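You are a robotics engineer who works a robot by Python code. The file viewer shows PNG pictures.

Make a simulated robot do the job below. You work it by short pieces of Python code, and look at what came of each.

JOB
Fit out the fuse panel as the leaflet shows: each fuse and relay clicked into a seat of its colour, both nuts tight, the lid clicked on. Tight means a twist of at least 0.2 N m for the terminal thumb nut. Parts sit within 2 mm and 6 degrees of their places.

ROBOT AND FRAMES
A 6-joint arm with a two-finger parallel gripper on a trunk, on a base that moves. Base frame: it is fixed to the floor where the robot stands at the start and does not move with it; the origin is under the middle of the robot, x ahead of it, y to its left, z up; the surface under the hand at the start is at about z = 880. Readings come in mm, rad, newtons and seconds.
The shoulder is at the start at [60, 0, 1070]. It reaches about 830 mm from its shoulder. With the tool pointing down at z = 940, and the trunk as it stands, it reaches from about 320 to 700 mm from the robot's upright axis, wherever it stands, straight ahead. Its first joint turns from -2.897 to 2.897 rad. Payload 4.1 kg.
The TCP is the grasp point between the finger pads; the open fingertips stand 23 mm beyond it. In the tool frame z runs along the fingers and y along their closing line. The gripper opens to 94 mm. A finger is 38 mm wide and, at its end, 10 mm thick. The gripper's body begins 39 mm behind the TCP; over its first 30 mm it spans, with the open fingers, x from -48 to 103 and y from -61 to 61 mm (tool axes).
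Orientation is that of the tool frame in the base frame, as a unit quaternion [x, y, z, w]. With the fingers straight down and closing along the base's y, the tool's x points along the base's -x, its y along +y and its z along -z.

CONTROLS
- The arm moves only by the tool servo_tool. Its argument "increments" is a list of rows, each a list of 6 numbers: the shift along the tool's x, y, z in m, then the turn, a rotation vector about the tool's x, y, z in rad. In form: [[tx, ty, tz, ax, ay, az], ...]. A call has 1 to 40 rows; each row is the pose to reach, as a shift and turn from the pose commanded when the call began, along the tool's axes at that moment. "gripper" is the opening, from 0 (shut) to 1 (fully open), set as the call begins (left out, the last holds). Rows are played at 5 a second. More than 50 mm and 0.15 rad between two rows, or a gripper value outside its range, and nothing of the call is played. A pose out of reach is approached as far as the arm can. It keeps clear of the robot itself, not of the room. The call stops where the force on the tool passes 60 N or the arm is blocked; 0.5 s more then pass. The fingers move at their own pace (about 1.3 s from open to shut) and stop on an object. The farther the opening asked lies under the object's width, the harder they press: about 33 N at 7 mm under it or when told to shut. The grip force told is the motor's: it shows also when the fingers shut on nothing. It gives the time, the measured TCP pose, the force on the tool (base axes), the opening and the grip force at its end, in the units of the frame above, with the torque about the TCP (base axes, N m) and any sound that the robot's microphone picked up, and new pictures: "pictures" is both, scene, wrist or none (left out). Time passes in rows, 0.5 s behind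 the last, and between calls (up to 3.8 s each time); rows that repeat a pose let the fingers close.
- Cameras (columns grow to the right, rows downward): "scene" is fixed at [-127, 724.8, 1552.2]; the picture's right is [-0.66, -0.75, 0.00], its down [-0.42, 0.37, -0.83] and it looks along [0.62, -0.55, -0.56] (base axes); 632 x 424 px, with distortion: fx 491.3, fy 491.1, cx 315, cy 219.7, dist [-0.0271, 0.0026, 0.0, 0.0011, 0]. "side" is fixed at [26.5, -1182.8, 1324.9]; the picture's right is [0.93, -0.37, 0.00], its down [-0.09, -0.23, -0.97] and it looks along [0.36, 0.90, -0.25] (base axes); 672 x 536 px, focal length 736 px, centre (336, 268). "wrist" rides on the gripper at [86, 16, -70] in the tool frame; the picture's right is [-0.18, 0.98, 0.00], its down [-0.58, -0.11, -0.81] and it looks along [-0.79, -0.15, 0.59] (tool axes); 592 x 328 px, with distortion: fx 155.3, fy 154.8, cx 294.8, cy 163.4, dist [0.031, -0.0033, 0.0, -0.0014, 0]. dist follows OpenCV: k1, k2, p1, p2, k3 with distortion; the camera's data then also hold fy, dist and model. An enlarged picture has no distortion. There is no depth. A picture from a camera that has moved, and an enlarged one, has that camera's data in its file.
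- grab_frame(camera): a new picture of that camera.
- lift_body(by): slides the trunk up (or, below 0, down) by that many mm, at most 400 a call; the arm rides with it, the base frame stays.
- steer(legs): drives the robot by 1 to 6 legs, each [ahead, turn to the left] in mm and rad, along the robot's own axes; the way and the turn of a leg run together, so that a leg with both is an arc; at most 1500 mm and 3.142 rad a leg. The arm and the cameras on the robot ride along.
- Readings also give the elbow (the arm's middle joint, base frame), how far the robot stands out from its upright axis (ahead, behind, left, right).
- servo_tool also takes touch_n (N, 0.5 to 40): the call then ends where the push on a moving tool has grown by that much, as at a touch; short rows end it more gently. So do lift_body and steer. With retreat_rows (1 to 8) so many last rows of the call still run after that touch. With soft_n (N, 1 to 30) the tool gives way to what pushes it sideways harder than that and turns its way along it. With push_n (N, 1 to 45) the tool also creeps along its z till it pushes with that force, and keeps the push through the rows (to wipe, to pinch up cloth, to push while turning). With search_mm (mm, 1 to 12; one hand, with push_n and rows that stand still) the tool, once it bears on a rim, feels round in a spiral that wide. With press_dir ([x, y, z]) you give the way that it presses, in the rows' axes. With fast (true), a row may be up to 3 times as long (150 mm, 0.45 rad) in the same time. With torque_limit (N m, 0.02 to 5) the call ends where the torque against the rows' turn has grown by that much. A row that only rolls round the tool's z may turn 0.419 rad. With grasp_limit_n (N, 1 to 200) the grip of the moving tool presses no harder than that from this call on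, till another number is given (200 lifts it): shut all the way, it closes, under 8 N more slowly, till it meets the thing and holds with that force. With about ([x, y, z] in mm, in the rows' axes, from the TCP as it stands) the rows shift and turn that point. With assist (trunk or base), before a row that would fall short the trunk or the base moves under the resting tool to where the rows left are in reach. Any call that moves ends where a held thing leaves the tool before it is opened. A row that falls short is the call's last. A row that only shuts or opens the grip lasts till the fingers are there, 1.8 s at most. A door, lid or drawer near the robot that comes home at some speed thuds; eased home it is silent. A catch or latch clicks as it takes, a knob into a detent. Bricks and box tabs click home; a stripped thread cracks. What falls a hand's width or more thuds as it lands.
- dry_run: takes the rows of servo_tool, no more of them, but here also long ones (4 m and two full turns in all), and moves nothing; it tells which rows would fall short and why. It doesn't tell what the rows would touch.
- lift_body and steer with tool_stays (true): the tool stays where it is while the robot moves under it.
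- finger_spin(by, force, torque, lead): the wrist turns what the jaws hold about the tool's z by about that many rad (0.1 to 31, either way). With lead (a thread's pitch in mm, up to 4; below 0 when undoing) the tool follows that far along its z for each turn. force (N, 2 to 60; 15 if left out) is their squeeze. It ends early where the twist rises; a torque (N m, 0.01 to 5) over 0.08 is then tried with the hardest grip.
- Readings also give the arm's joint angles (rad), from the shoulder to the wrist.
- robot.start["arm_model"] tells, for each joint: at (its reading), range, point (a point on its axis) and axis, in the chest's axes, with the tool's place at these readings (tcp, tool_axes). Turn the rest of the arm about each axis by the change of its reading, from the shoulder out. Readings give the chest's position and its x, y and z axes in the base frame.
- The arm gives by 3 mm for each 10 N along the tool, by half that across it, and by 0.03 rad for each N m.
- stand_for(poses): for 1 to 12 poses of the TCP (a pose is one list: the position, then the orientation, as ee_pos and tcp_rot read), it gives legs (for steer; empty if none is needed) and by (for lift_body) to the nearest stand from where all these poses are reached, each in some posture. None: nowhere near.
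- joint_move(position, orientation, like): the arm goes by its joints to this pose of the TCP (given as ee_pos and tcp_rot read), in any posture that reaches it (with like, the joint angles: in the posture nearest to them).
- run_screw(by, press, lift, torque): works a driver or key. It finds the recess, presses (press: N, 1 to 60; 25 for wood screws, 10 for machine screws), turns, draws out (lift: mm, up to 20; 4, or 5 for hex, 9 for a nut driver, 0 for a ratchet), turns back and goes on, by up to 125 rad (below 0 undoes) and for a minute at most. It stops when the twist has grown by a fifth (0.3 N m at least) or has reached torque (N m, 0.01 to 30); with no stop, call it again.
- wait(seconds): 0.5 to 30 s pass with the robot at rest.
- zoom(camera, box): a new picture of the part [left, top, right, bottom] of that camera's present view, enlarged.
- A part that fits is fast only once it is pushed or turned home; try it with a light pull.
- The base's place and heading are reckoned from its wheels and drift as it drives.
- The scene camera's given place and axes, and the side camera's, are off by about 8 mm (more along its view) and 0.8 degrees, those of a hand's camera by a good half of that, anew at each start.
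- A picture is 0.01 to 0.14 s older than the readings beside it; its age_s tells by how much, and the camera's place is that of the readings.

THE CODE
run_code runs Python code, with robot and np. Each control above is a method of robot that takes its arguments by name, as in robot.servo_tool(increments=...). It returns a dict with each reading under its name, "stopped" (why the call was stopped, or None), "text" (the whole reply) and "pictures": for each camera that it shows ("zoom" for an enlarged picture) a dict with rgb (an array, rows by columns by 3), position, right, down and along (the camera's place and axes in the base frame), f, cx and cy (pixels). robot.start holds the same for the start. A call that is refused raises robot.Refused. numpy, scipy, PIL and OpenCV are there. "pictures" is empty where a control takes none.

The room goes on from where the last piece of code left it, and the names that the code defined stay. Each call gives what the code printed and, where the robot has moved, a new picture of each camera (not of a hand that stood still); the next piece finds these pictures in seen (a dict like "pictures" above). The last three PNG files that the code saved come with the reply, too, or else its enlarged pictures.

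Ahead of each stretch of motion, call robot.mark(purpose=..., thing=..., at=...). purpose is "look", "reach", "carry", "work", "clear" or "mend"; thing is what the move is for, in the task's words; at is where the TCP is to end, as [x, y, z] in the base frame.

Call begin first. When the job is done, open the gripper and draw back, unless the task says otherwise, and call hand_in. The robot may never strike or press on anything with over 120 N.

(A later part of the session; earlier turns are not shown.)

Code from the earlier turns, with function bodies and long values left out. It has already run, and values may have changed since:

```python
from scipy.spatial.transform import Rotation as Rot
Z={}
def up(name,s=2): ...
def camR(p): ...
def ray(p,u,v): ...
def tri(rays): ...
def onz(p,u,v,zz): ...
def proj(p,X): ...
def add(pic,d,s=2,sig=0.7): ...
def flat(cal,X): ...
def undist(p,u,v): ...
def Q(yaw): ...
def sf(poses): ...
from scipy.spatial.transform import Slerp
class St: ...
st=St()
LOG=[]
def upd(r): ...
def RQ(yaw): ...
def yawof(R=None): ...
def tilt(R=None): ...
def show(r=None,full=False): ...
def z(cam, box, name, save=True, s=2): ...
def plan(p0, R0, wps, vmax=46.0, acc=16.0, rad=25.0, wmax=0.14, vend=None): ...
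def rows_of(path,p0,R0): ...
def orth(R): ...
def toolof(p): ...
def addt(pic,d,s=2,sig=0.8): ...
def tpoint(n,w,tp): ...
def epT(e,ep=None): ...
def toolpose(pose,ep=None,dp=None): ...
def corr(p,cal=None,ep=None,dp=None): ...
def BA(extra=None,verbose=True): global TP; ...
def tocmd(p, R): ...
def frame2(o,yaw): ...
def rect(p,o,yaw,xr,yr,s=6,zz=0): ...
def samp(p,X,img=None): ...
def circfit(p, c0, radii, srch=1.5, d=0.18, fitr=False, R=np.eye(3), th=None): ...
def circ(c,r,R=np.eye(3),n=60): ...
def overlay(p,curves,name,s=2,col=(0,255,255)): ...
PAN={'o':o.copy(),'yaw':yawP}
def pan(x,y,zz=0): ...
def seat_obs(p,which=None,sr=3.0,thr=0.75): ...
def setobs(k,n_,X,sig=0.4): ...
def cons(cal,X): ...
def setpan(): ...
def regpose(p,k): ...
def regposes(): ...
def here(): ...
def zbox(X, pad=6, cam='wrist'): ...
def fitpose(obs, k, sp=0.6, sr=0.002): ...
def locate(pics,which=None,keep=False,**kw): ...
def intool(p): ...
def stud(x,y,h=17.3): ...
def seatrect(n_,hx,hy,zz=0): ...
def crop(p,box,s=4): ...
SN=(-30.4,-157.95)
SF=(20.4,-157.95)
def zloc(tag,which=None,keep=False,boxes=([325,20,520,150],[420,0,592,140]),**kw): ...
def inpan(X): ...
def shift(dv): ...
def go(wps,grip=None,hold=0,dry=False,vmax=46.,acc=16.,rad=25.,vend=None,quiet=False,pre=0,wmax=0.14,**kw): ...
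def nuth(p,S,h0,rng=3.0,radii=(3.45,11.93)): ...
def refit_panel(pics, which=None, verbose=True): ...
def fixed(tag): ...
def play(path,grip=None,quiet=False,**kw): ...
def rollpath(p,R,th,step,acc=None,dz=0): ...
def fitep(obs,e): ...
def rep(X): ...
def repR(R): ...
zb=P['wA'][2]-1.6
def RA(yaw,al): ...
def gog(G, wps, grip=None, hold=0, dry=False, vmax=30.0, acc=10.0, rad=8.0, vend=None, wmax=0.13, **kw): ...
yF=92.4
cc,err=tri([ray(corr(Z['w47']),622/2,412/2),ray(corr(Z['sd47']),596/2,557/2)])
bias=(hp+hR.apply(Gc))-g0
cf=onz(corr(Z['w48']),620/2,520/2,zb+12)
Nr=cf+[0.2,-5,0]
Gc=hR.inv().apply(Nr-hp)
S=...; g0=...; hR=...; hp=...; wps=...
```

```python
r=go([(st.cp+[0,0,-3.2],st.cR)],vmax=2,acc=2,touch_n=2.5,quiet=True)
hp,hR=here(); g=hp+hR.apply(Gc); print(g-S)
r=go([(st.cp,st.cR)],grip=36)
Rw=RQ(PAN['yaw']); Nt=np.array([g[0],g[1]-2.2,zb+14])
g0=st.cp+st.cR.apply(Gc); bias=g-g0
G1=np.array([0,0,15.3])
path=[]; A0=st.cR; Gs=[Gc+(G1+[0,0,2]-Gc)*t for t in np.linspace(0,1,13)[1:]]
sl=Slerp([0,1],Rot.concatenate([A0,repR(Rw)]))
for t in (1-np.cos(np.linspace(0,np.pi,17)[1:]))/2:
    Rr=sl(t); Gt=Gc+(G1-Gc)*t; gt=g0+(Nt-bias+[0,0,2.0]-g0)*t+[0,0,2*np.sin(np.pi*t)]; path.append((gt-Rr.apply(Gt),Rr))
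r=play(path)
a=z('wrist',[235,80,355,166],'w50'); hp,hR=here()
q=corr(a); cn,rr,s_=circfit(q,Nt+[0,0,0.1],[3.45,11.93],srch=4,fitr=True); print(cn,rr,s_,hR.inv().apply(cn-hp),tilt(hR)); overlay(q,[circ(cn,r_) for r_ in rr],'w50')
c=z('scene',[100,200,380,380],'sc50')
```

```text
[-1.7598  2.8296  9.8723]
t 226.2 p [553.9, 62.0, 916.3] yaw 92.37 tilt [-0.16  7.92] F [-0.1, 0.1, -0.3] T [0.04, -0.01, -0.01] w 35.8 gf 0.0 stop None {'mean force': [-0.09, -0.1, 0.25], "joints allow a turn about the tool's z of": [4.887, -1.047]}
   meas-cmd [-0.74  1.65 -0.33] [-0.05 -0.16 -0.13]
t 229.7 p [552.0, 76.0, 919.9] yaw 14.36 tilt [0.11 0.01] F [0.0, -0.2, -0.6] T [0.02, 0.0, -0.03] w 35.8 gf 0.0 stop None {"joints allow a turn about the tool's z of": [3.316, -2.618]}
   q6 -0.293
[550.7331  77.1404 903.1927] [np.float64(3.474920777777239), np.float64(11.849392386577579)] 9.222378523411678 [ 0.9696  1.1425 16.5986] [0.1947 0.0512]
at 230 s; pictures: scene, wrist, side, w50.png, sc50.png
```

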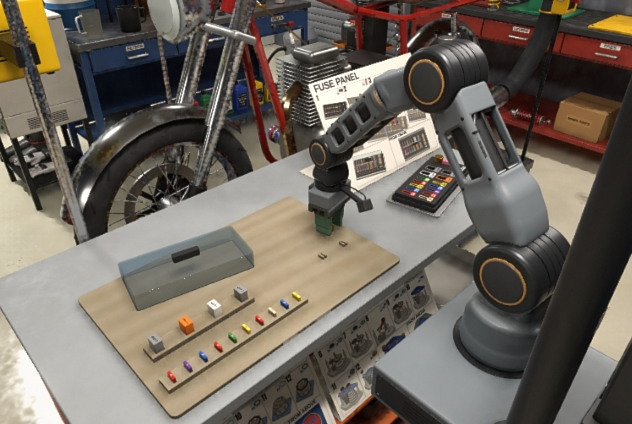

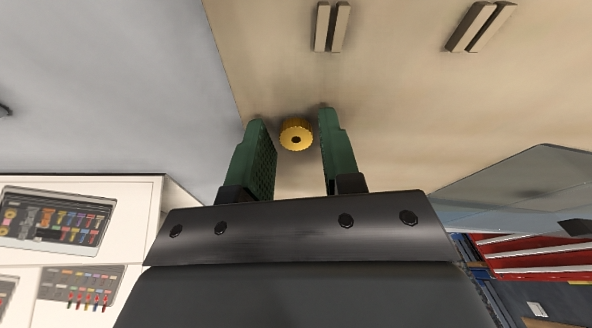

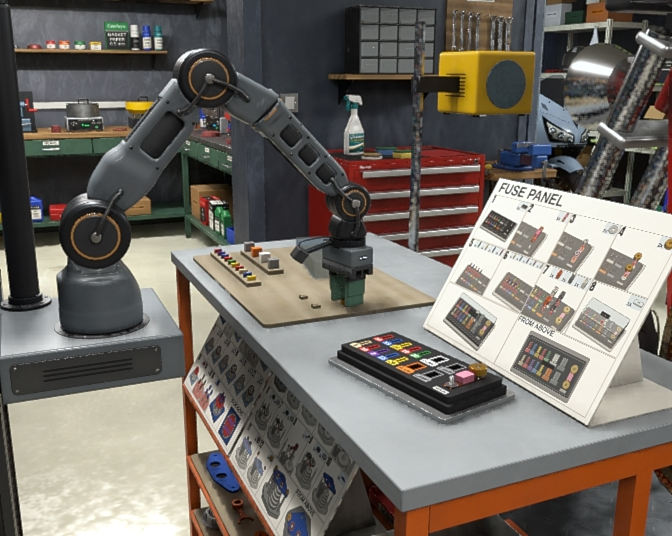

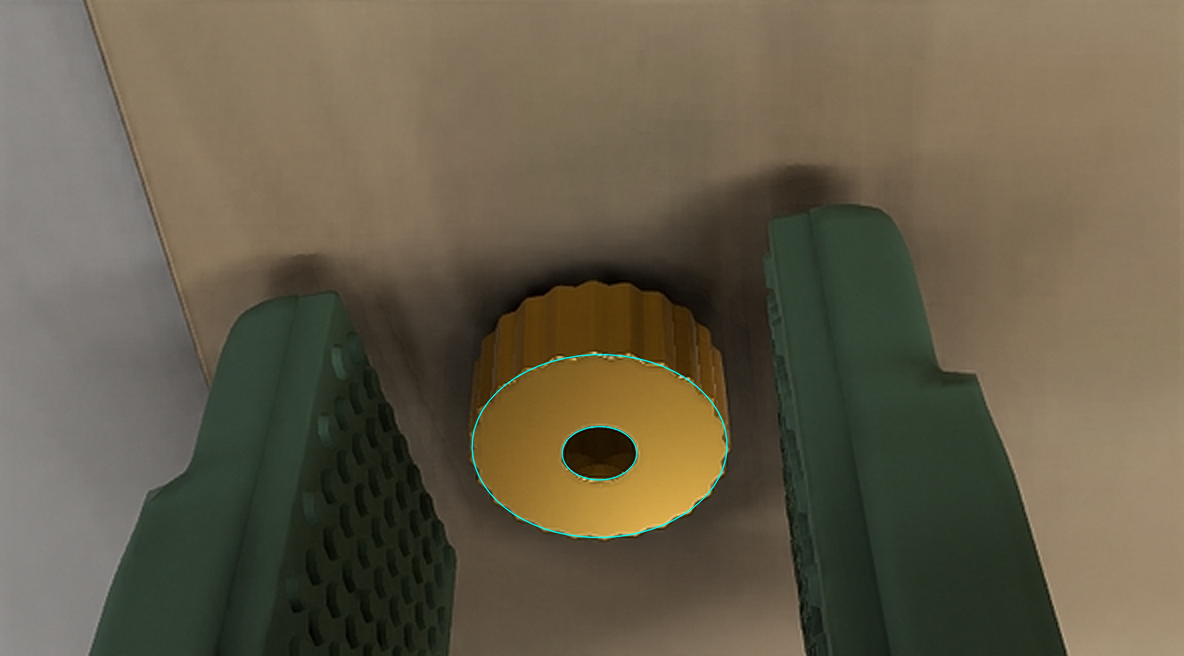

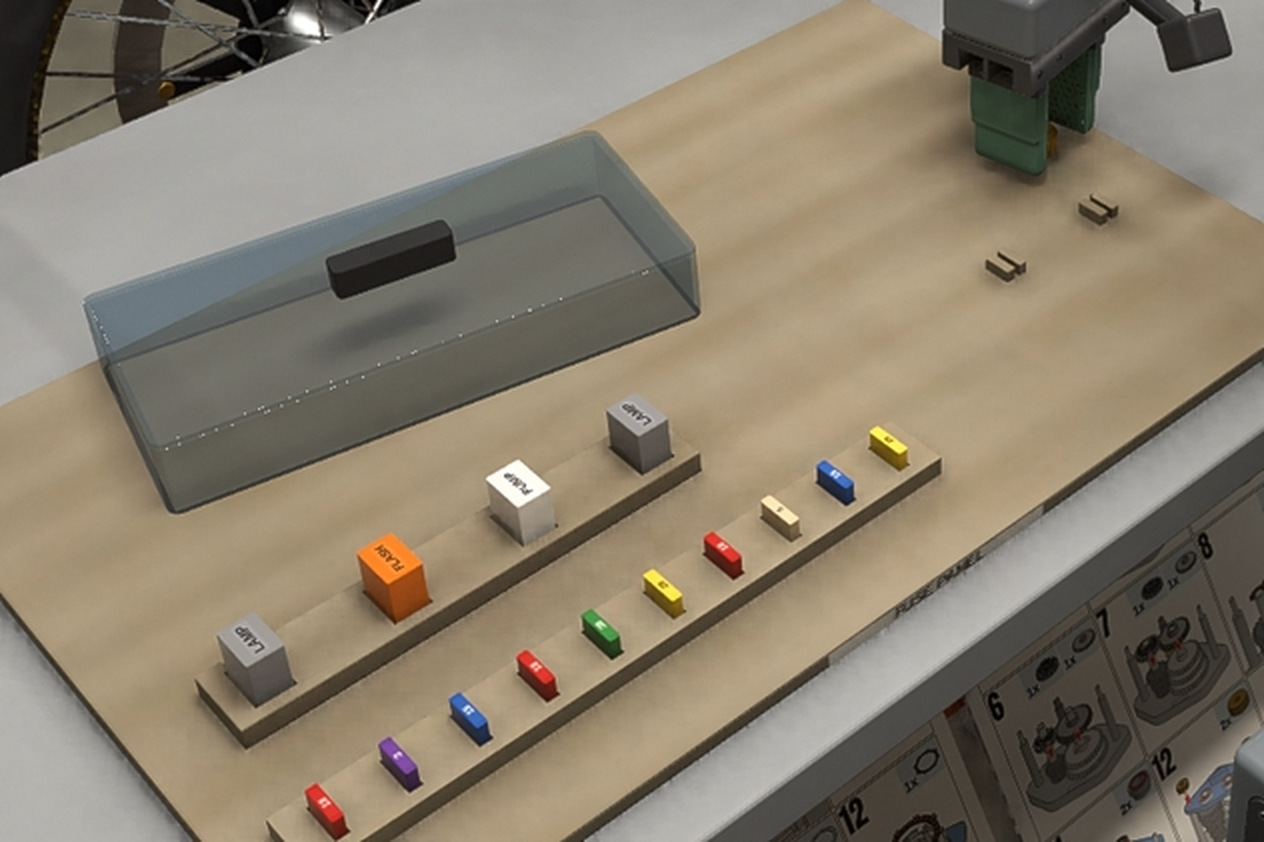

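```python
import inspect
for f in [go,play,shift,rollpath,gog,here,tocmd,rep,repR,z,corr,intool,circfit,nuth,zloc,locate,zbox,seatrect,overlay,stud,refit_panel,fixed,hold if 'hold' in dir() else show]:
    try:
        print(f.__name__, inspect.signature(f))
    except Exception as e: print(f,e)
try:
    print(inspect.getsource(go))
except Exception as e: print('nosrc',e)
show()
print(here()[0], cn, SN, SF, PAN)
z('wrist',[235,80,355,166],'a')
```

```text
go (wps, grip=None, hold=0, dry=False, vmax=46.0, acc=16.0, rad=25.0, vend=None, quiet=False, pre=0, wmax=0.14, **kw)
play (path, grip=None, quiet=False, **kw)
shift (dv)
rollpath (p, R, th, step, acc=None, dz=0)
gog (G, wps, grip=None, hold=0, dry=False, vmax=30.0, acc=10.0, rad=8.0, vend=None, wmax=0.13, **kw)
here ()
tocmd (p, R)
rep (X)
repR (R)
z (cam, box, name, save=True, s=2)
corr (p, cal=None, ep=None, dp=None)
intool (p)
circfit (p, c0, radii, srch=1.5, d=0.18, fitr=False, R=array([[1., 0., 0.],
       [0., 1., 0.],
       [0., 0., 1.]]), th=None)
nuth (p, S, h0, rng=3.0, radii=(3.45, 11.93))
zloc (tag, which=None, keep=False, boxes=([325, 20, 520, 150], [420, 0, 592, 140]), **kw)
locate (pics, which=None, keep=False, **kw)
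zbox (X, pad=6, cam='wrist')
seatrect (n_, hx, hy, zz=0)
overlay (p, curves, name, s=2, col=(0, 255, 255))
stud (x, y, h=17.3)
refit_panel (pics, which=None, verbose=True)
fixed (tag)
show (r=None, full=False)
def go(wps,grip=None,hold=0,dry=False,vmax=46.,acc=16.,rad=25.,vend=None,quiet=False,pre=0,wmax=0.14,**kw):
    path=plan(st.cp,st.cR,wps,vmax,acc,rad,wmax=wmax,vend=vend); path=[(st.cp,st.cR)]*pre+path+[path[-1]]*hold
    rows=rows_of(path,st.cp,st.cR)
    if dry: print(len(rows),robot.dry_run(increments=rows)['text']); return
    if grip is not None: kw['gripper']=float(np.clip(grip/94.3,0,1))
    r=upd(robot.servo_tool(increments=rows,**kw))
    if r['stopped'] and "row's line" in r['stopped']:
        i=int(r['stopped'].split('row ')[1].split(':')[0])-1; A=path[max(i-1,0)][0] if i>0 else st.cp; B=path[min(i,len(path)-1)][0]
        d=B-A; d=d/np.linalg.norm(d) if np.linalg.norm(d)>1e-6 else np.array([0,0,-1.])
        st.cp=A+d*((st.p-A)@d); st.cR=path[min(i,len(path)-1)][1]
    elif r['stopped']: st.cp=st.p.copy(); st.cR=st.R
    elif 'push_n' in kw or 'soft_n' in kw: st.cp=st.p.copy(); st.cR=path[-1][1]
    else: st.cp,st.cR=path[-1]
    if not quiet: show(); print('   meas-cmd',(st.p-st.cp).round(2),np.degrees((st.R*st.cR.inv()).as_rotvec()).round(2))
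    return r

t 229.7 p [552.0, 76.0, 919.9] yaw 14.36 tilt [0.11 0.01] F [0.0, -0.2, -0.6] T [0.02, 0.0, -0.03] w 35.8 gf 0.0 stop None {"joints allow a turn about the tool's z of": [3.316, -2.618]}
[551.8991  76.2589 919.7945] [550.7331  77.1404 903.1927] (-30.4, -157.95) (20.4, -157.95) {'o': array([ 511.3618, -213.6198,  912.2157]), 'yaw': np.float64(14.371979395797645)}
at 230 s; pictures: a.png
```

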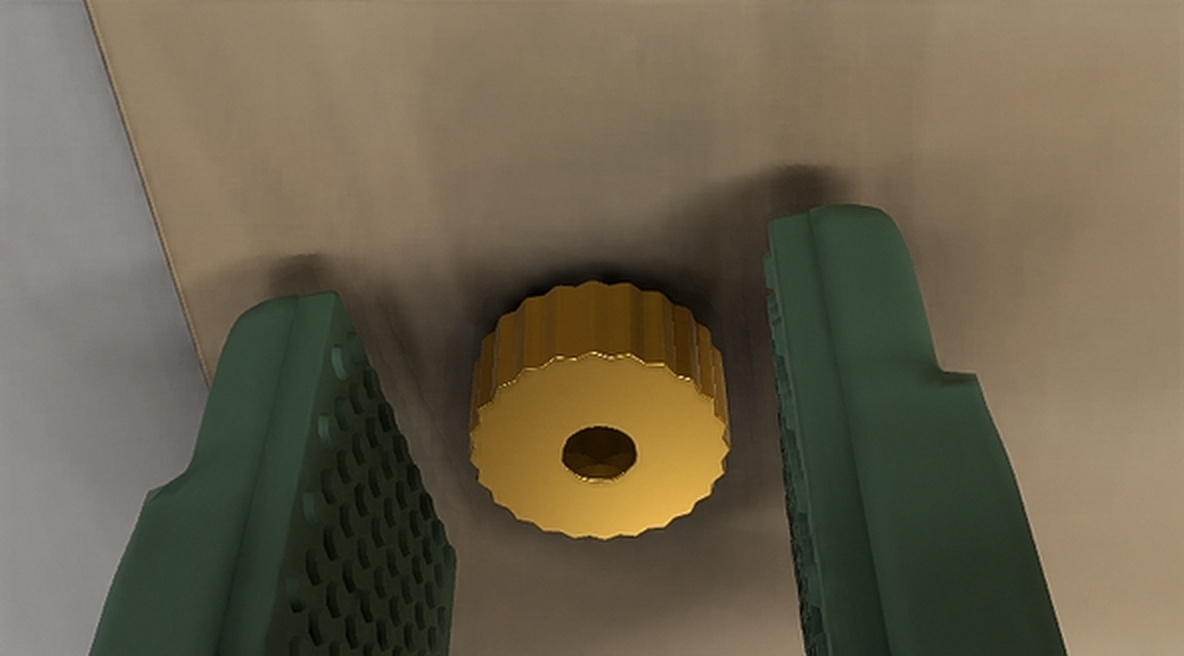

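```python
for i,l in enumerate(LOG):
    if l['time_s']>110:
        print(i,l['time_s'],inpan(l['ee_pos']).round(1),'yaw %.1f'%yawof(Rot.from_quat(l['tcp_rot'])),'F',l['wrist_force'],'Tz',l['torque'][2],'w',l['grip_width'],l['gripper_force'],'q6',l['joint angles'][-1],(l['stopped'] or '')[:50])
z('scene',[200,100,632,390],'a'); z('side',[300,230,600,470],'b')
```

```text
34 153.9 [  21.4 -158.3   35.2] yaw 179.0 F [-0.2, -1.2, 0.3] Tz 0.0 w 58.4 0.1 q6 2.489 
35 157.3 [  21.5 -158.4   37.4] yaw 65.8 F [0.3, 0.8, 0.4] Tz 0.02 w 32.3 0.0 q6 -1.817 
36 157.9 [  20.6 -158.6   36.5] yaw 65.7 F [-0.5, 0.6, -0.7] Tz 0.04 w 32.3 0.1 q6 -1.815 
37 159.1 [  19.8 -158.1   35.8] yaw 65.7 F [-0.5, 0.7, -0.2] Tz 0.0 w 23.8 15.9 q6 -1.815 
38 166.1 [  21.5 -157.7   36.9] yaw -141.0 F [0.8, 2.7, -0.5] Tz 0.04 w 23.8 16.1 q6 1.789 
39 172.2 [  21.4 -157.9   36.8] yaw 156.3 F [4.3, 1.1, -0.4] Tz 0.04 w 23.3 25.7 q6 2.883 
40 173.0 [  19.8 -156.3   36.8] yaw 156.2 F [0.7, 0.1, 0.1] Tz -0.01 w 31.3 0.0 q6 2.885 
41 176.5 [  21.5 -157.9   37.1] yaw 48.7 F [0.0, -0.7, 0.8] Tz 0.04 w 31.3 0.1 q6 -1.518 
42 177.5 [  21.6 -158.3   37. ] yaw 48.3 F [3.2, -2.2, -0.2] Tz 0.0 w 23.7 19.6 q6 -1.513 
43 179.4 [  21.7 -158.1   37. ] yaw 26.2 F [-0.9, -0.9, 1.0] Tz -0.08 w 23.7 19.6 q6 -1.129 stopped in row 6: the torque grew by the amount as
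44 180.9 [  21.7 -158.1   37. ] yaw 19.9 F [0.2, -0.4, -0.7] Tz 0.17 w 23.5 32.2 q6 -1.018 
45 181.9 [  21.7 -158.    36.9] yaw 13.1 F [-0.9, 1.4, 1.0] Tz 0.29 w 23.6 32.2 q6 -0.899 
46 182.6 [  21.6 -158.1   36.7] yaw 12.7 F [0.8, 0.4, 0.7] Tz -0.03 w 37.7 0.1 q6 -0.892 
47 185.6 [ 13.6 252.  120.7] yaw 14.0 F [0.1, -0.6, -0.5] Tz 0.02 w 37.7 0.2 q6 -0.166 
48 192.7 [ 27.1 337.8 120.6] yaw 13.6 F [0.4, 0.6, -0.4] Tz 0.0 w 37.7 0.1 q6 -0.169 
49 196.4 [260.8 739.   23.2] yaw 44.3 F [-0.9, 0.4, -0.4] Tz 0.0 w 35.7 0.0 q6 0.002 
50 197.7 [260.5 739.6   6.7] yaw 44.3 F [0.8, -0.1, 0.3] Tz 0.03 w 31.5 0.0 q6 0.003 
51 198.9 [260.  738.1   6. ] yaw 44.3 F [-0.1, -0.5, 0.9] Tz -0.01 w 23.8 19.9 q6 0.003 
52 202.8 [104.1 257.9  68. ] yaw 28.7 F [0.2, -2.0, 0.5] Tz 0.02 w 7.7 0.0 q6 -0.761 stopped in row 17: the held thing left the tool; t
53 206.7 [111.7 257.4  28.6] yaw 92.1 F [0.0, 0.2, -1.1] Tz 0.01 w 33.7 0.0 q6 -0.62 
54 208.4 [110.8 254.8   5.6] yaw 92.1 F [0.4, 0.2, -0.1] Tz 0.01 w 33.7 0.1 q6 -0.583 
55 209.6 [110.8 255.    6.1] yaw 92.1 F [0.2, -1.2, 0.3] Tz -0.01 w 23.8 16.0 q6 -0.585 
56 213.3 [109.6 251.    7.3] yaw 92.2 F [-0.2, -0.4, -0.1] Tz -0.01 w 23.7 15.8 q6 -2.04 
57 214.4 [109.9 250.9   5.6] yaw 92.2 F [0.2, 0.8, 0.1] Tz -0.03 w 23.7 15.8 q6 -2.042 
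58 216.3 [110.  251.1   5.1] yaw 92.2 F [0.8, 0.6, -0.1] Tz 0.0 w 35.9 0.1 q6 -2.04 
59 219.9 [115.  280.8  10.9] yaw 91.8 F [-0.1, 0.0, -1.0] Tz -0.02 w 35.8 0.1 q6 -0.56 
60 221.0 [114.4 282.4   9.8] yaw 91.8 F [0.3, -1.0, 1.2] Tz -0.01 w 24.1 15.8 q6 -0.559 
61 224.5 [110.4 255.9   7.3] yaw 92.4 F [0.5, 0.0, 0.2] Tz 0.0 w 24.1 16.5 q6 -1.878 
62 225.4 [109.5 256.5   4.4] yaw 92.4 F [0.9, -0.5, -0.5] Tz 0.03 w 24.1 15.9 q6 -1.878 
63 226.2 [109.6 256.4   4.1] yaw 92.4 F [-0.1, 0.1, -0.3] Tz -0.01 w 35.8 0.0 q6 -1.878 
64 229.7 [111.3 270.5   7.7] yaw 14.4 F [0.0, -0.2, -0.6] Tz -0.03 w 35.8 0.0 q6 -0.293
at 230 s; pictures: a.png, b.png
```

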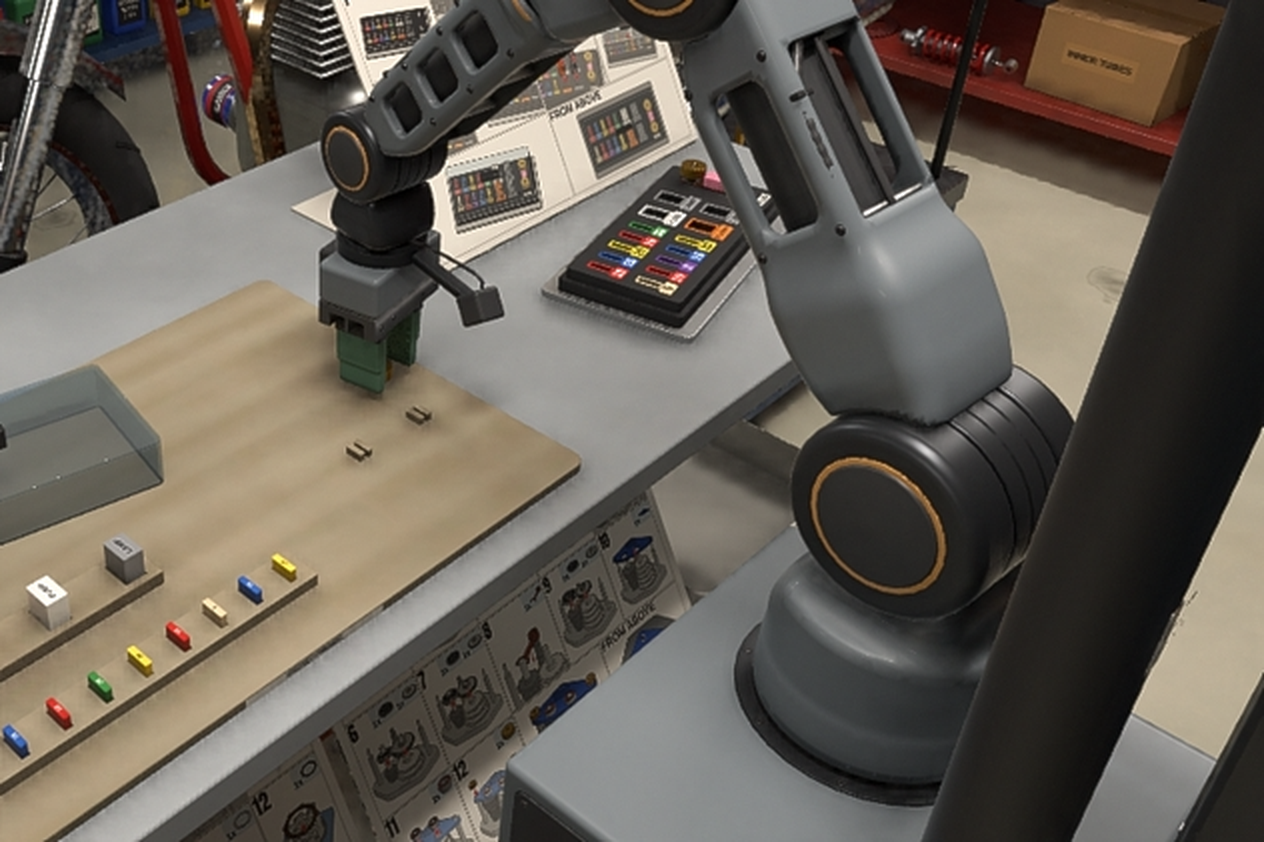

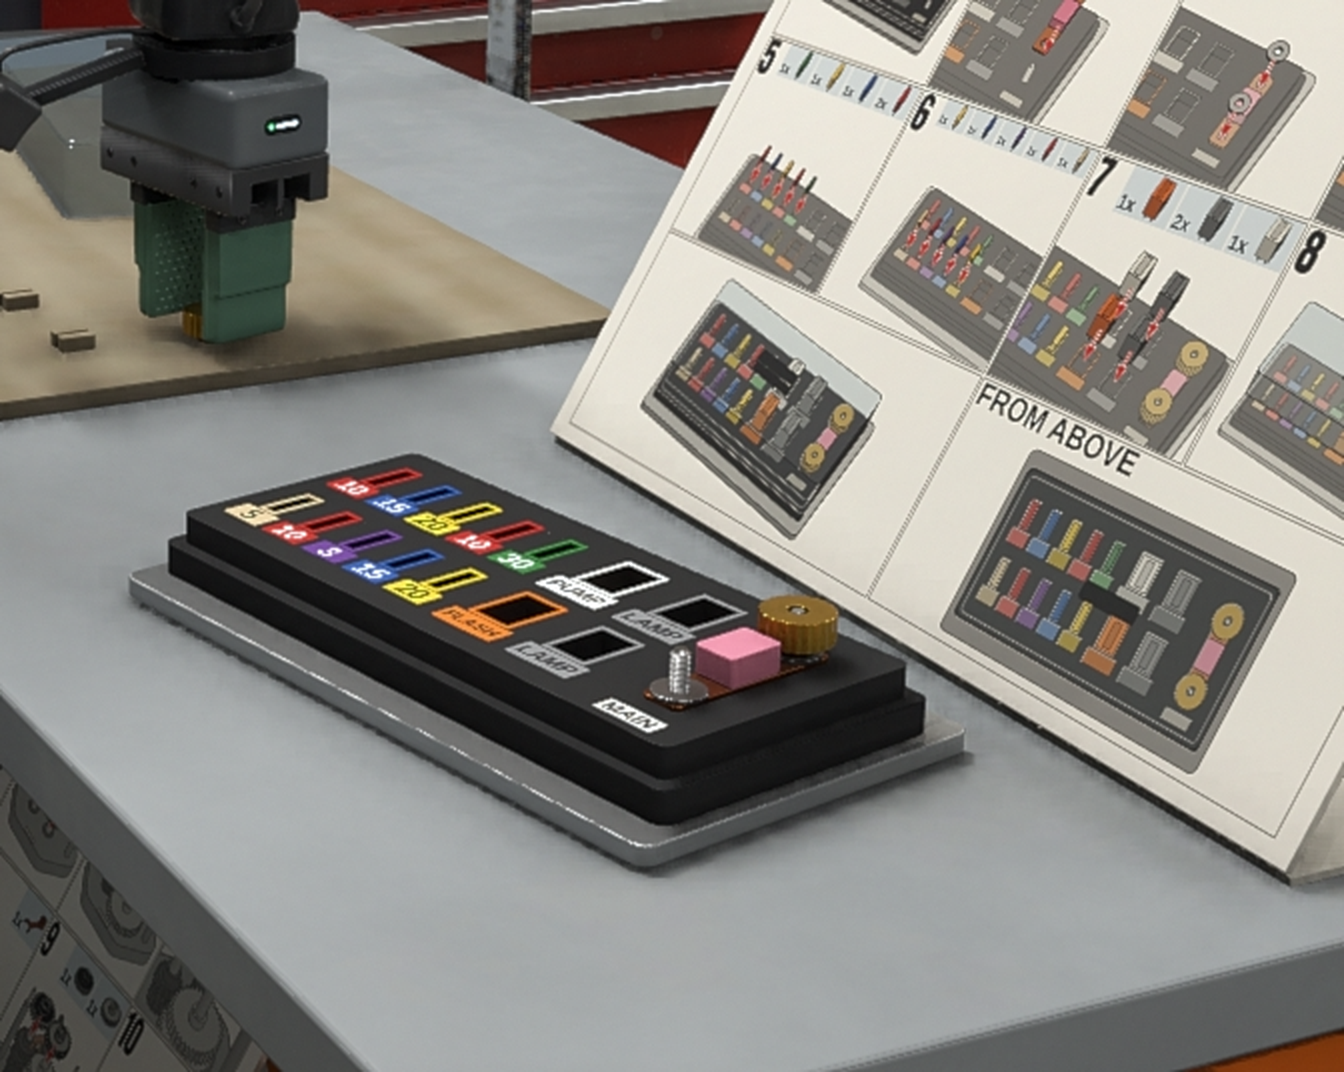

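```python
hp,hR=here()
tgt=hp+hR.apply([0.97,1.14,1.2])
robot.mark(purpose='reach',thing='second thumb nut',at=[float(v) for v in rep(tgt)])
c=shift(tgt-hp)
play([(c,st.cR)]*4,grip=0,grasp_limit_n=24)
p=intool(z('wrist',[235,80,355,166],'a',save=False))
hp,hR=here(); zt=hp[2]-903.1
G,rr,s=circfit(p,[0,0,zt],(3.45,11.93)); print(G,rr,s,zt)
overlay(p,[circ(G,3.45),circ(G,11.93)],'a')
```

```text
t 231.1 p [553.1, 77.9, 918.5] yaw 14.36 tilt [0.11 0.01] F [-0.4, 0.0, -0.1] T [0.02, 0.0, -0.01] w 24.1 gf 18.2 stop None {'mean force': [0.11, -0.19, 0.11], "joints allow a turn about the tool's z of": [3.316, -2.618]}
   q6 -0.291
[ 0.1497  0.08   15.5239] [3.45, 11.93] 8.742388998161665 15.52388569083655
at 231 s; pictures: scene, wrist, side, a.png
```

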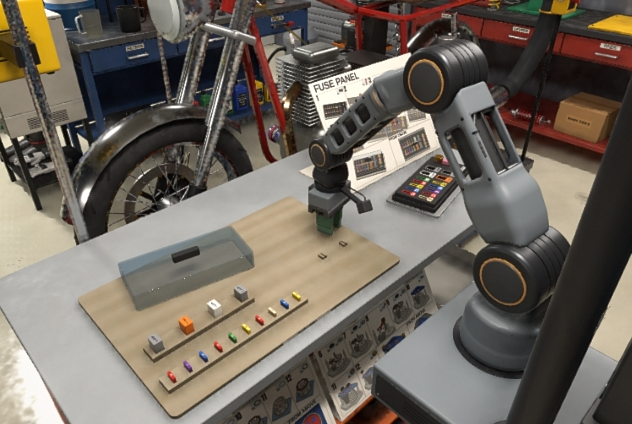

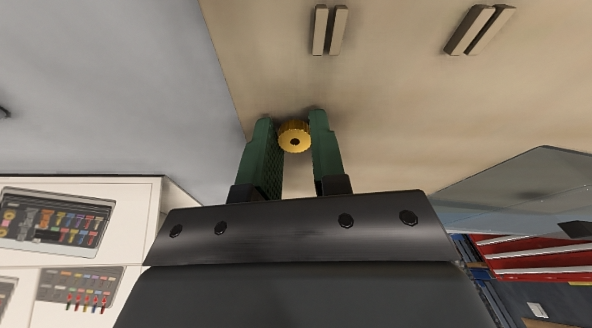

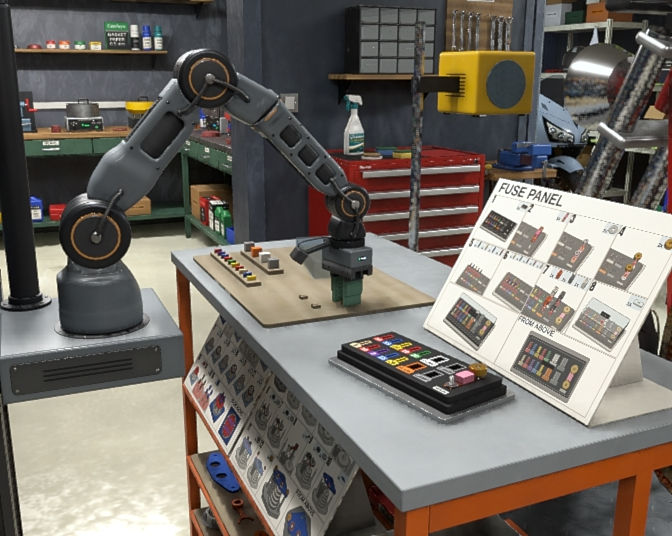

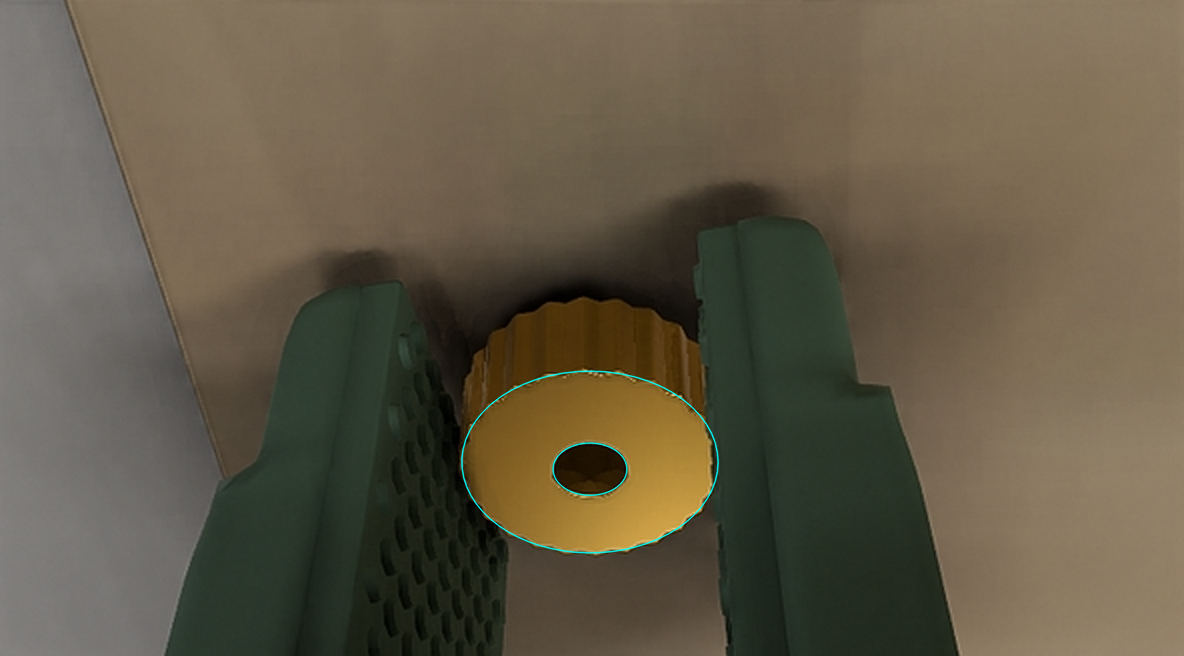

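```python
Gn=G.copy()
Rn2=repR(RQ(118))
tg=rep(pan(*SN,35.5))-Rn2.apply(Gn)
robot.mark(purpose='carry',thing='second thumb nut',at=[float(v) for v in tg])
w1=st.cp+[0,-4,40]; w2=tg+[2,45,8]
go([(w1,st.cR),(w2,repR(RQ(112))),(tg,Rn2)],vmax=32,acc=9,rad=25,hold=2,wmax=0.19)
print(st.r['joint angles'])
p=intool(z('wrist',[235,80,355,166],'a',save=False))
G,rr,s=circfit(p,[0,0,Gn[2]],(3.45,11.93)); print(G,rr,s)
overlay(p,[circ(G,3.45),circ(G,11.93)],'a')
```

```text
t 235.5 p [519.9, -371.4, 961.8] yaw 117.64 tilt [0.12 0.2 ] F [0.5, 0.0, -1.0] T [0.02, -0.04, 0.04] w 24.1 gf 17.8 stop None {'mean force': [-0.08, -0.03, -0.2], "joints allow a turn about the tool's z of": [5.76, 0.0]}
   meas-cmd [-1.72  2.12 -1.44] [ 0.2  -0.12 -0.44]
[0.873, 1.079, 0.0, 0.735, 0.003, 1.328, -2.894]
[ 0.0657  0.0963 15.5239] [3.45, 11.93] 9.670243223931186
at 236 s; pictures: scene, wrist, side, a.png
```

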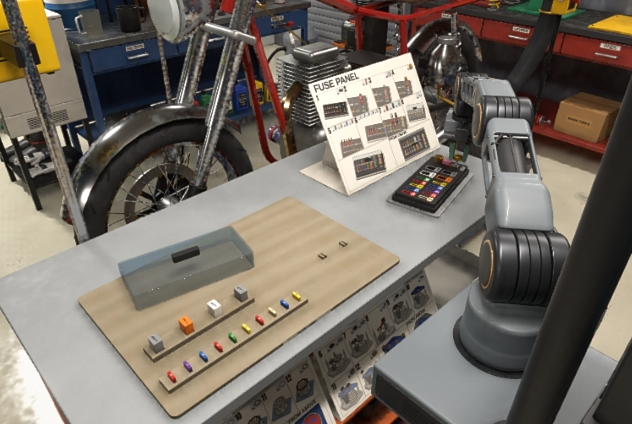

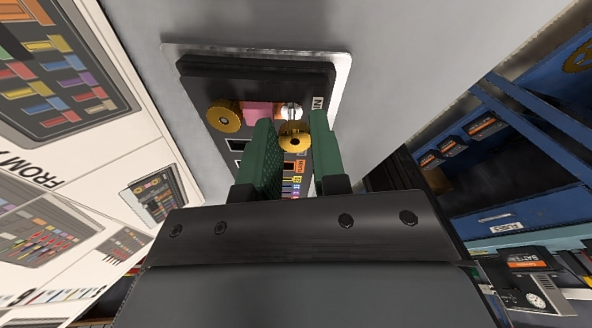

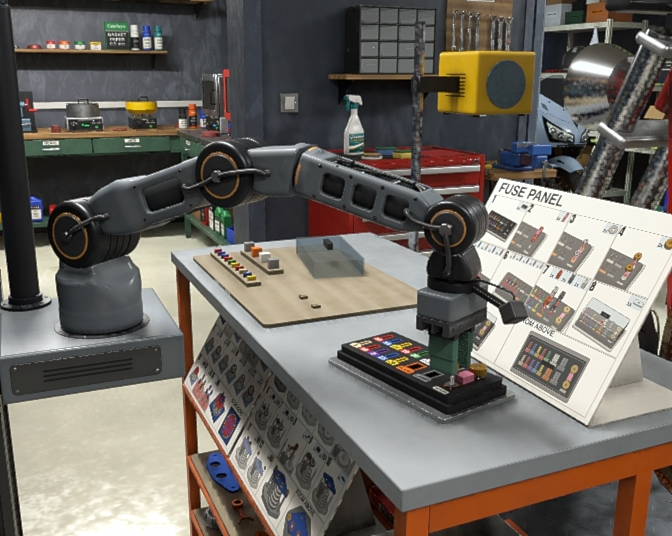

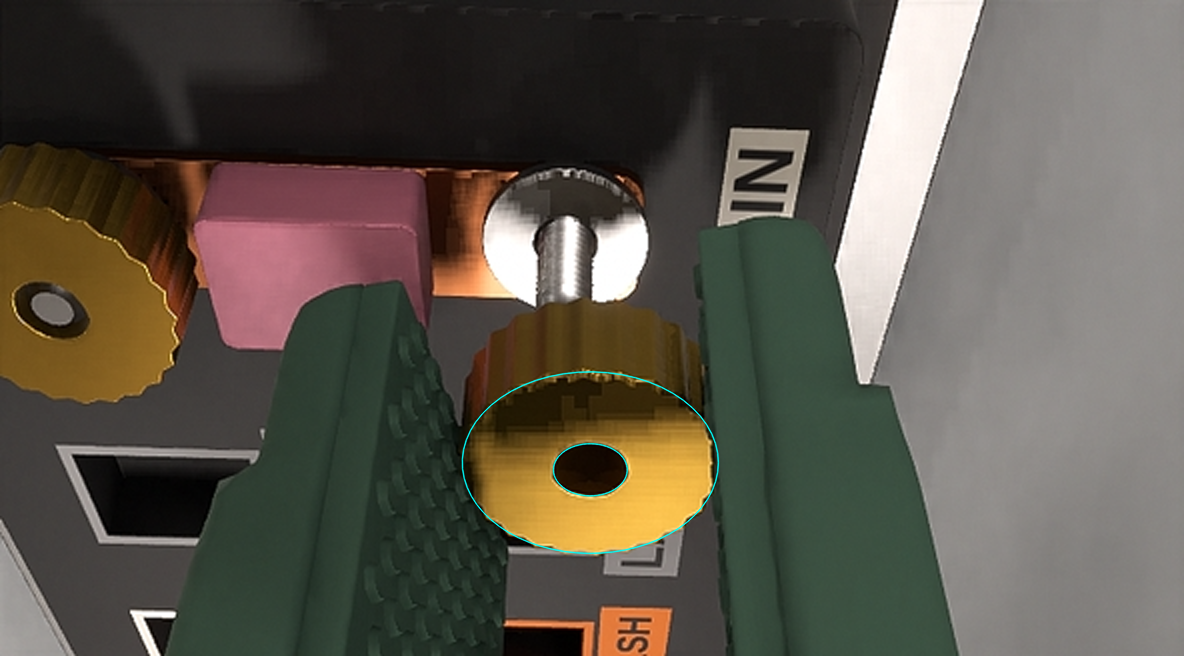

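```python
hp,hR=here(); print('nut in panel',inpan(hp+hR.apply(G)).round(2),SN)
p=corr(z('wrist',[200,80,340,180],'w1',save=False))
cur=stud(*SN)+[circ(pan(*SF,17.35),11.93),circ(pan(*SF,17.35),3.45),circ(pan(*SF,17.0),1.8),circ(pan(*SN,3.3),9),seatrect('RF1',13.2,10),seatrect('RF1',11.6,8.25),seatrect('RN0',13.2,10),seatrect('RF0',13.2,10)]
overlay(p,cur,'a')
c,rr,s=circfit(p,pan(*SF,17.35),(3.45,11.93),srch=3); print('SF nut',inpan(c).round(2),s)
c,rr,s=circfit(p,pan(*SF,17.0),(1.8,),srch=3,fitr=True); print('SF stud top',inpan(c).round(2),rr,s)
q=corr(z('side',[420,340,510,410],'s1',save=False))
overlay(q,cur[:6]+[circ(hp+hR.apply(G+[0,0,13.8]),7),circ(hp+hR.apply(G+[0,0,10]),12)],'b')
for yw in (116,112):
    print(yw,robot.dry_run(increments=rows_of([(st.cp,repR(RQ(yw))),(st.cp+[0,0,-14],repR(RQ(yw)))],st.cp,st.cR))['text'])
```

```text
nut in panel [ -32.44 -155.52   34.39] (-30.4, -157.95)
SF nut [  20.95 -158.21   17.35] 7.260949972283715
SF stud top [  21.06 -158.12   17.  ] [np.float64(1.9703124212587257)] 10.004310173778928
116 every row is in reach
112 every row is in reach
at 236 s; pictures: scene, wrist, side, a.png, b.png
```

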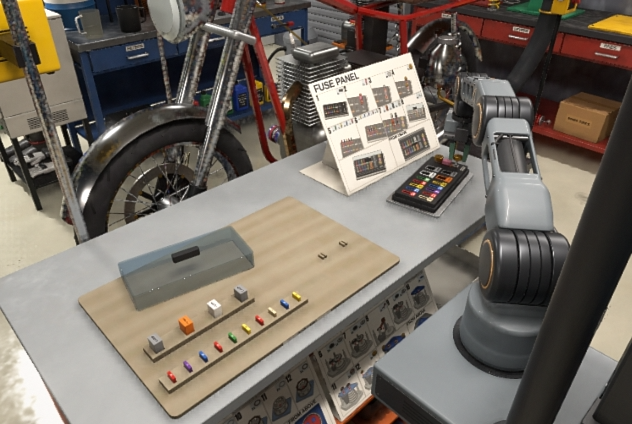

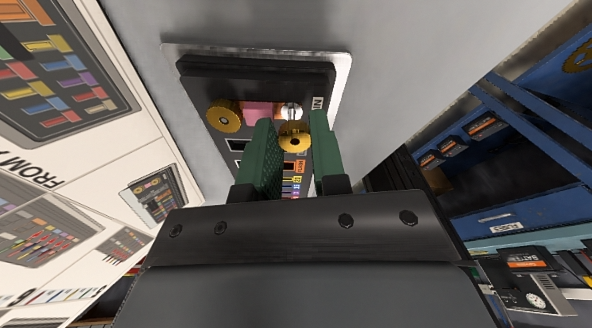

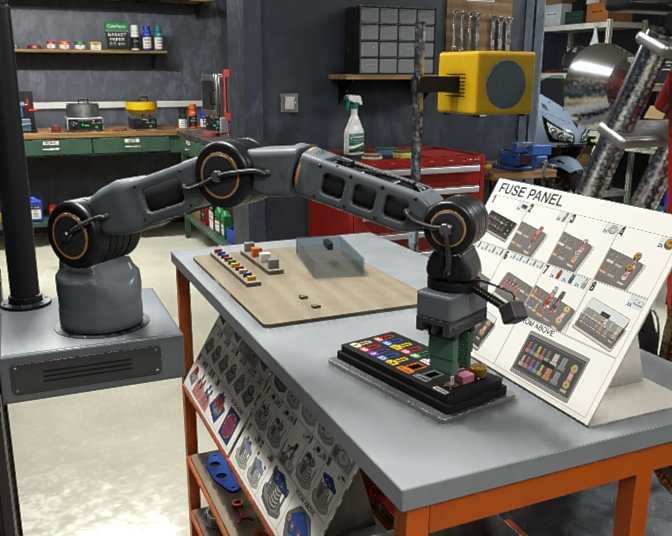

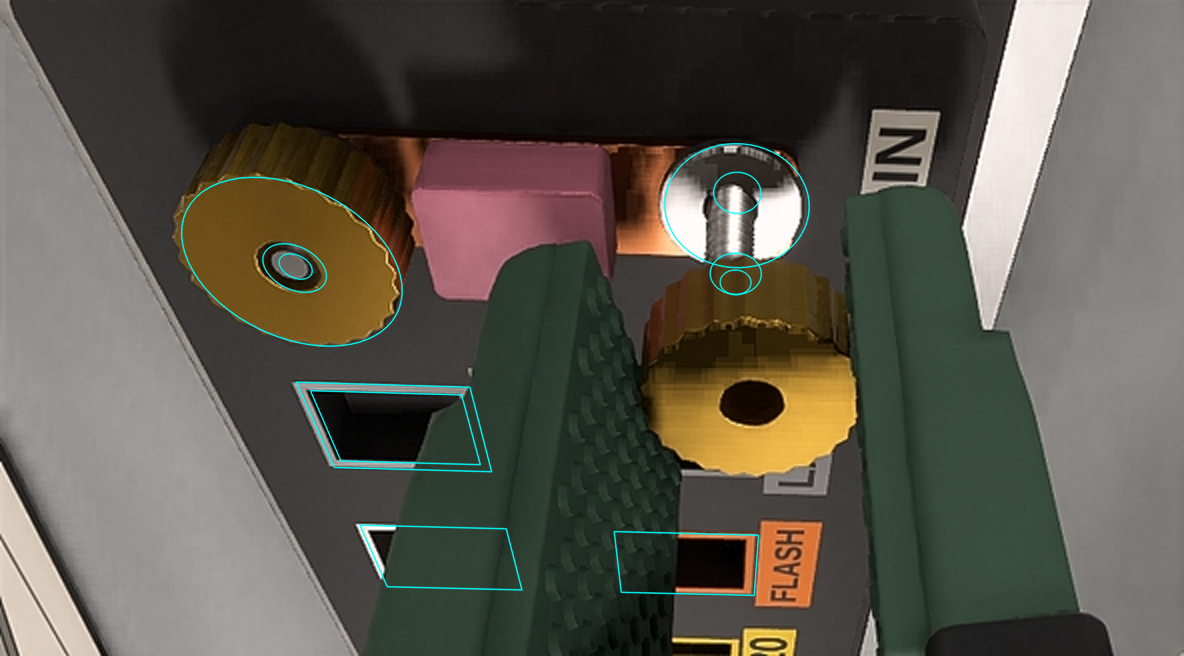

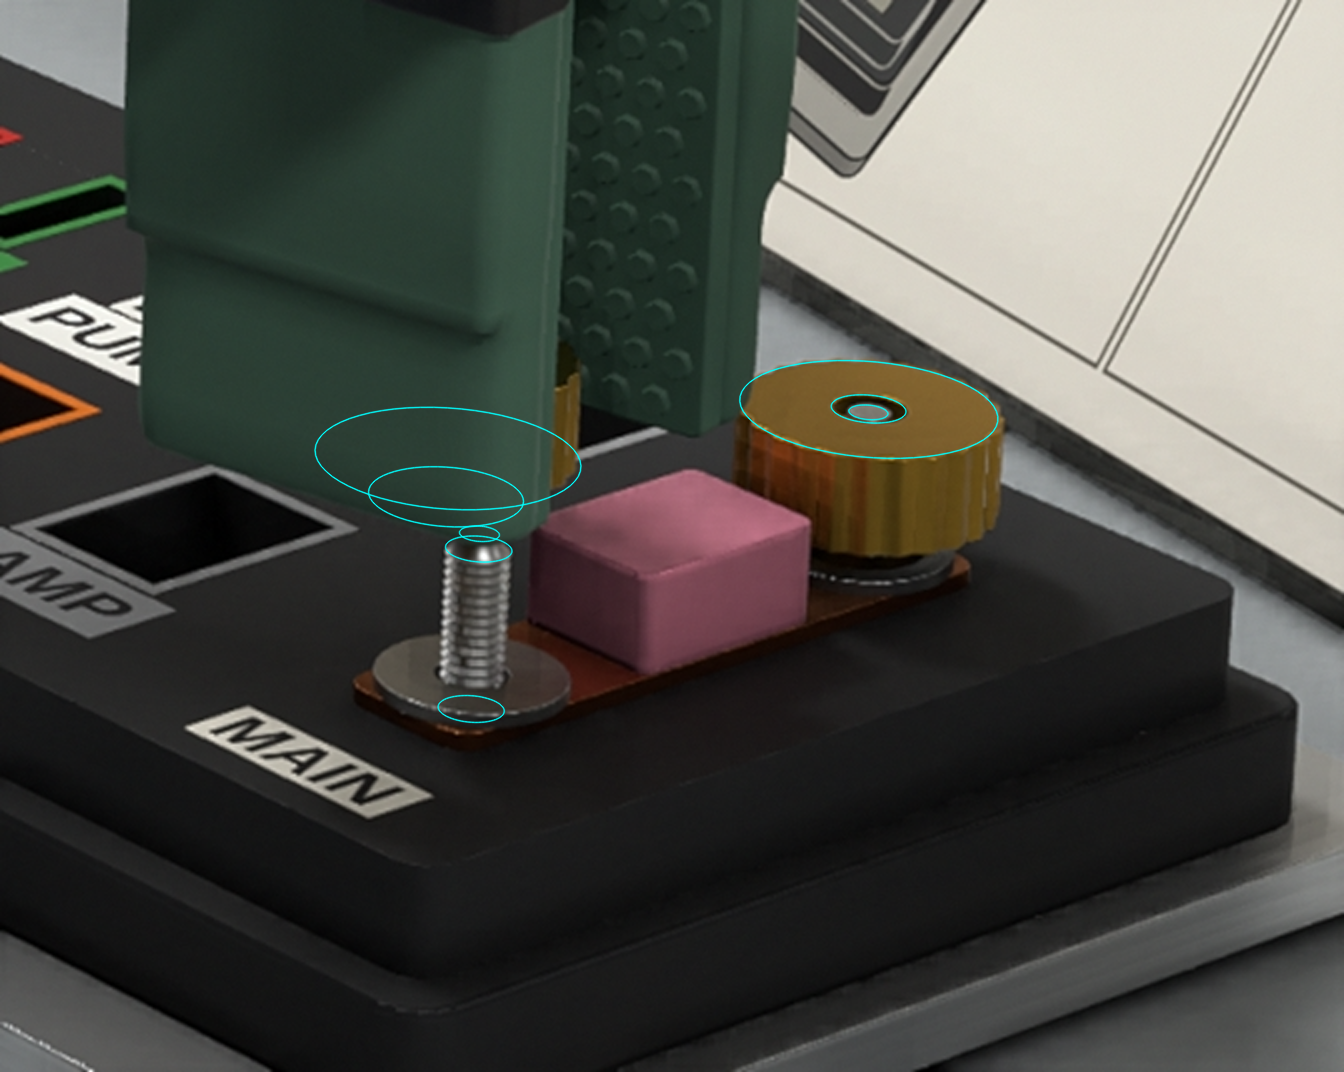

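```python
am=robot.start['arm_model']; print(am)
for i,l in enumerate(LOG):
    if 'joint angles' in l and l['joint angles'][3]<1.1: print(i,l['time_s'],l['ee_pos'],l['joint angles'],l.get('chest position'))
print(st.r['text'])
for dr in (0,3,6,9,12):
  for dz in (0,-14):
    print(dr,dz,robot.dry_run(increments=rows_of([(st.cp+[dr*.667,-dr*.744,dz],repR(RQ(112)))],st.cp,st.cR))['text'][:200])
```

```text
{'at': [-0.00681, -0.01658, 0.0, 1.69855, 0.0, 1.45962, 0.00681], 'range': [[-2.86234, 2.86234], [-1.46608, 2.05949], [0.0, 0.0], [0.03491, 2.56563], [-2.86234, 2.86234], [-2.00713, 2.00713], [-3.00197, 3.00197]], 'point': [[60.0, -0.1, -160.8], [60.0, -0.1, 0.1], [58.5, -0.1, 93.7], [91.1, 0.1, 312.8], [202.2, 0.9, 336.8], [429.8, 2.4, 311.4], [429.8, 2.4, 241.4]], 'axis': [[0.0, 0.0001, -1.0], [-0.0068, 1.0, 0.0001], [0.0, 0.0, 0.0], [-0.0068, 1.0, 0.0001], [0.9938, 0.0067, -0.1109], [-0.0068, 1.0, 0.0], [0.0, 0.0, -1.0]], 'slides': [False, False, False, False, False, False, False], 'tcp': [429.8, 2.4, 134.4], 'tool_axes': [[-1.0, 0.0, 0.0], [0.0, 1.0, 0.0], [0.0, 0.0, -1.0]]}
2 4.0 [671.0, 185.5, 949.7] [-0.271, 0.923, 0.0, 1.063, 0.0, 1.161, 1.183] [48.5, 1.1, 1069.7]
3 5.1 [674.9, 178.6, 914.3] [-0.257, 0.977, 0.0, 1.075, 0.005, 1.087, 1.168] [48.5, 1.1, 1069.7]
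4 6.5 [674.7, 178.8, 914.3] [-0.258, 0.974, 0.0, 1.082, -0.003, 1.079, 1.175] [48.5, 1.0, 1069.7]
21 42.6 [530.0, 480.2, 949.2] [-0.801, 1.161, 0.0, 0.621, 0.0, 1.363, 0.806] [48.2, 0.9, 1069.4]
22 44.3 [531.5, 479.4, 912.5] [-0.799, 1.194, 0.0, 0.67, 0.0, 1.279, 0.805] [48.3, 0.9, 1069.5]
23 46.1 [531.1, 479.3, 912.8] [-0.801, 1.196, 0.0, 0.665, 0.0, 1.281, 0.806] [48.3, 1.0, 1069.4]
30 66.9 [568.7, -359.8, 963.8] [0.71, 0.885, 0.0, 1.093, -0.003, 1.166, -0.915] [48.3, 0.7, 1069.4]
33 89.3 [570.7, -361.3, 949.2] [0.71, 0.908, 0.0, 1.094, 0.0, 1.141, 2.253] [48.3, 0.8, 1069.4]
35 157.3 [571.5, -361.7, 949.6] [0.71, 0.918, 0.0, 1.075, 0.003, 1.155, -1.817] [48.3, 0.8, 1069.4]
36 157.9 [570.7, -362.1, 948.7] [0.712, 0.911, 0.0, 1.089, 0.003, 1.148, -1.815] [48.3, 0.8, 1069.4]
37 159.1 [569.8, -361.9, 948.0] [0.712, 0.913, 0.0, 1.086, 0.003, 1.148, -1.815] [48.4, 0.8, 1069.4]
38 166.1 [571.3, -361.1, 949.1] [0.712, 0.909, 0.0, 1.093, 0.003, 1.138, 1.789] [48.5, 0.9, 1069.4]
39 172.2 [571.3, -361.3, 949.0] [0.712, 0.908, 0.0, 1.096, 0.007, 1.136, 2.883] [48.8, 0.8, 1069.4]
40 173.0 [569.3, -360.1, 949.0] [0.712, 0.908, 0.0, 1.093, 0.005, 1.145, 2.885] [48.2, 0.8, 1069.5]
41 176.5 [571.4, -361.2, 949.3] [0.712, 0.913, 0.0, 1.086, 0.003, 1.15, -1.518] [48.3, 0.8, 1069.4]
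42 177.5 [571.6, -361.6, 949.2] [0.712, 0.911, 0.0, 1.087, 0.003, 1.147, -1.513] [48.5, 0.6, 1069.4]
43 179.4 [571.6, -361.4, 949.2] [0.712, 0.911, 0.0, 1.089, 0.003, 1.145, -1.129] [48.3, 0.8, 1069.4]
44 180.9 [571.6, -361.4, 949.2] [0.712, 0.911, 0.0, 1.087, 0.003, 1.147, -1.018] [48.3, 0.8, 1069.4]
45 181.9 [571.6, -361.3, 949.1] [0.712, 0.911, 0.0, 1.089, 0.003, 1.145, -0.899] [48.3, 0.8, 1069.4]
46 182.6 [571.5, -361.4, 948.9] [0.712, 0.911, 0.0, 1.089, 0.003, 1.145, -0.892] [48.3, 0.8, 1069.4]
49 196.4 [580.6, 567.0, 935.4] [-0.745, 1.169, 0.0, 0.656, 0.0, 1.108, 0.002] [39.5, 93.6, 1069.7]
50 197.7 [580.1, 567.5, 918.9] [-0.745, 1.197, 0.0, 0.656, -0.002, 1.082, 0.003] [39.6, 93.6, 1069.7]
51 198.9 [580.0, 565.9, 918.2] [-0.745, 1.197, 0.0, 0.651, -0.002, 1.086, 0.003] [39.5, 93.6, 1069.7]
66 235.5 [519.9, -371.4, 961.8] [0.873, 1.079, 0.0, 0.735, 0.003, 1.328, -2.894] [41.0, 93.9, 1069.0]
time_s: 235.5
ee_pos: [519.9, -371.4, 961.8]
tcp_rot: [0.856, -0.518, 0.0, -0.002]
wrist_force: [0.5, 0.0, -1.0]
mean force: [-0.08, -0.03, -0.2]
torque: [0.02, -0.04, 0.04]
grip_width: 24.1
gripper_force: 17.8
joint angles: [0.873, 1.079, 0.0, 0.735, 0.003, 1.328, -2.894]
elbow: [294.6, -121.8, 1184.2]
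joints allow a turn about the tool's z of: [5.76, 0.0]
trunk travel left (down, up): [-500.0, 90.0]
robot x, y, heading: [42.4, 95.7, 0.031]
stands out: [519.0, 259.0, 276.0, 594.0]
chest position: [41.0, 93.9, 1069.0]
chest axes: [[0.9995, 0.0311, 0.0], [-0.0311, 0.9995, 0.0001], [0.0, -0.0001, 1.0]]
0 0 every row is in reach
0 -14 every row is in reach
3 0 every row is in reach
3 -14 every row is in reach
6 0 every row is in reach
6 -14 every row is in reach
9 0 every row is in reach
9 -14 every row is in reach
12 0 every row is in reach
12 -14 every row is in reach
at 236 s; pictures: scene, wrist, side
```

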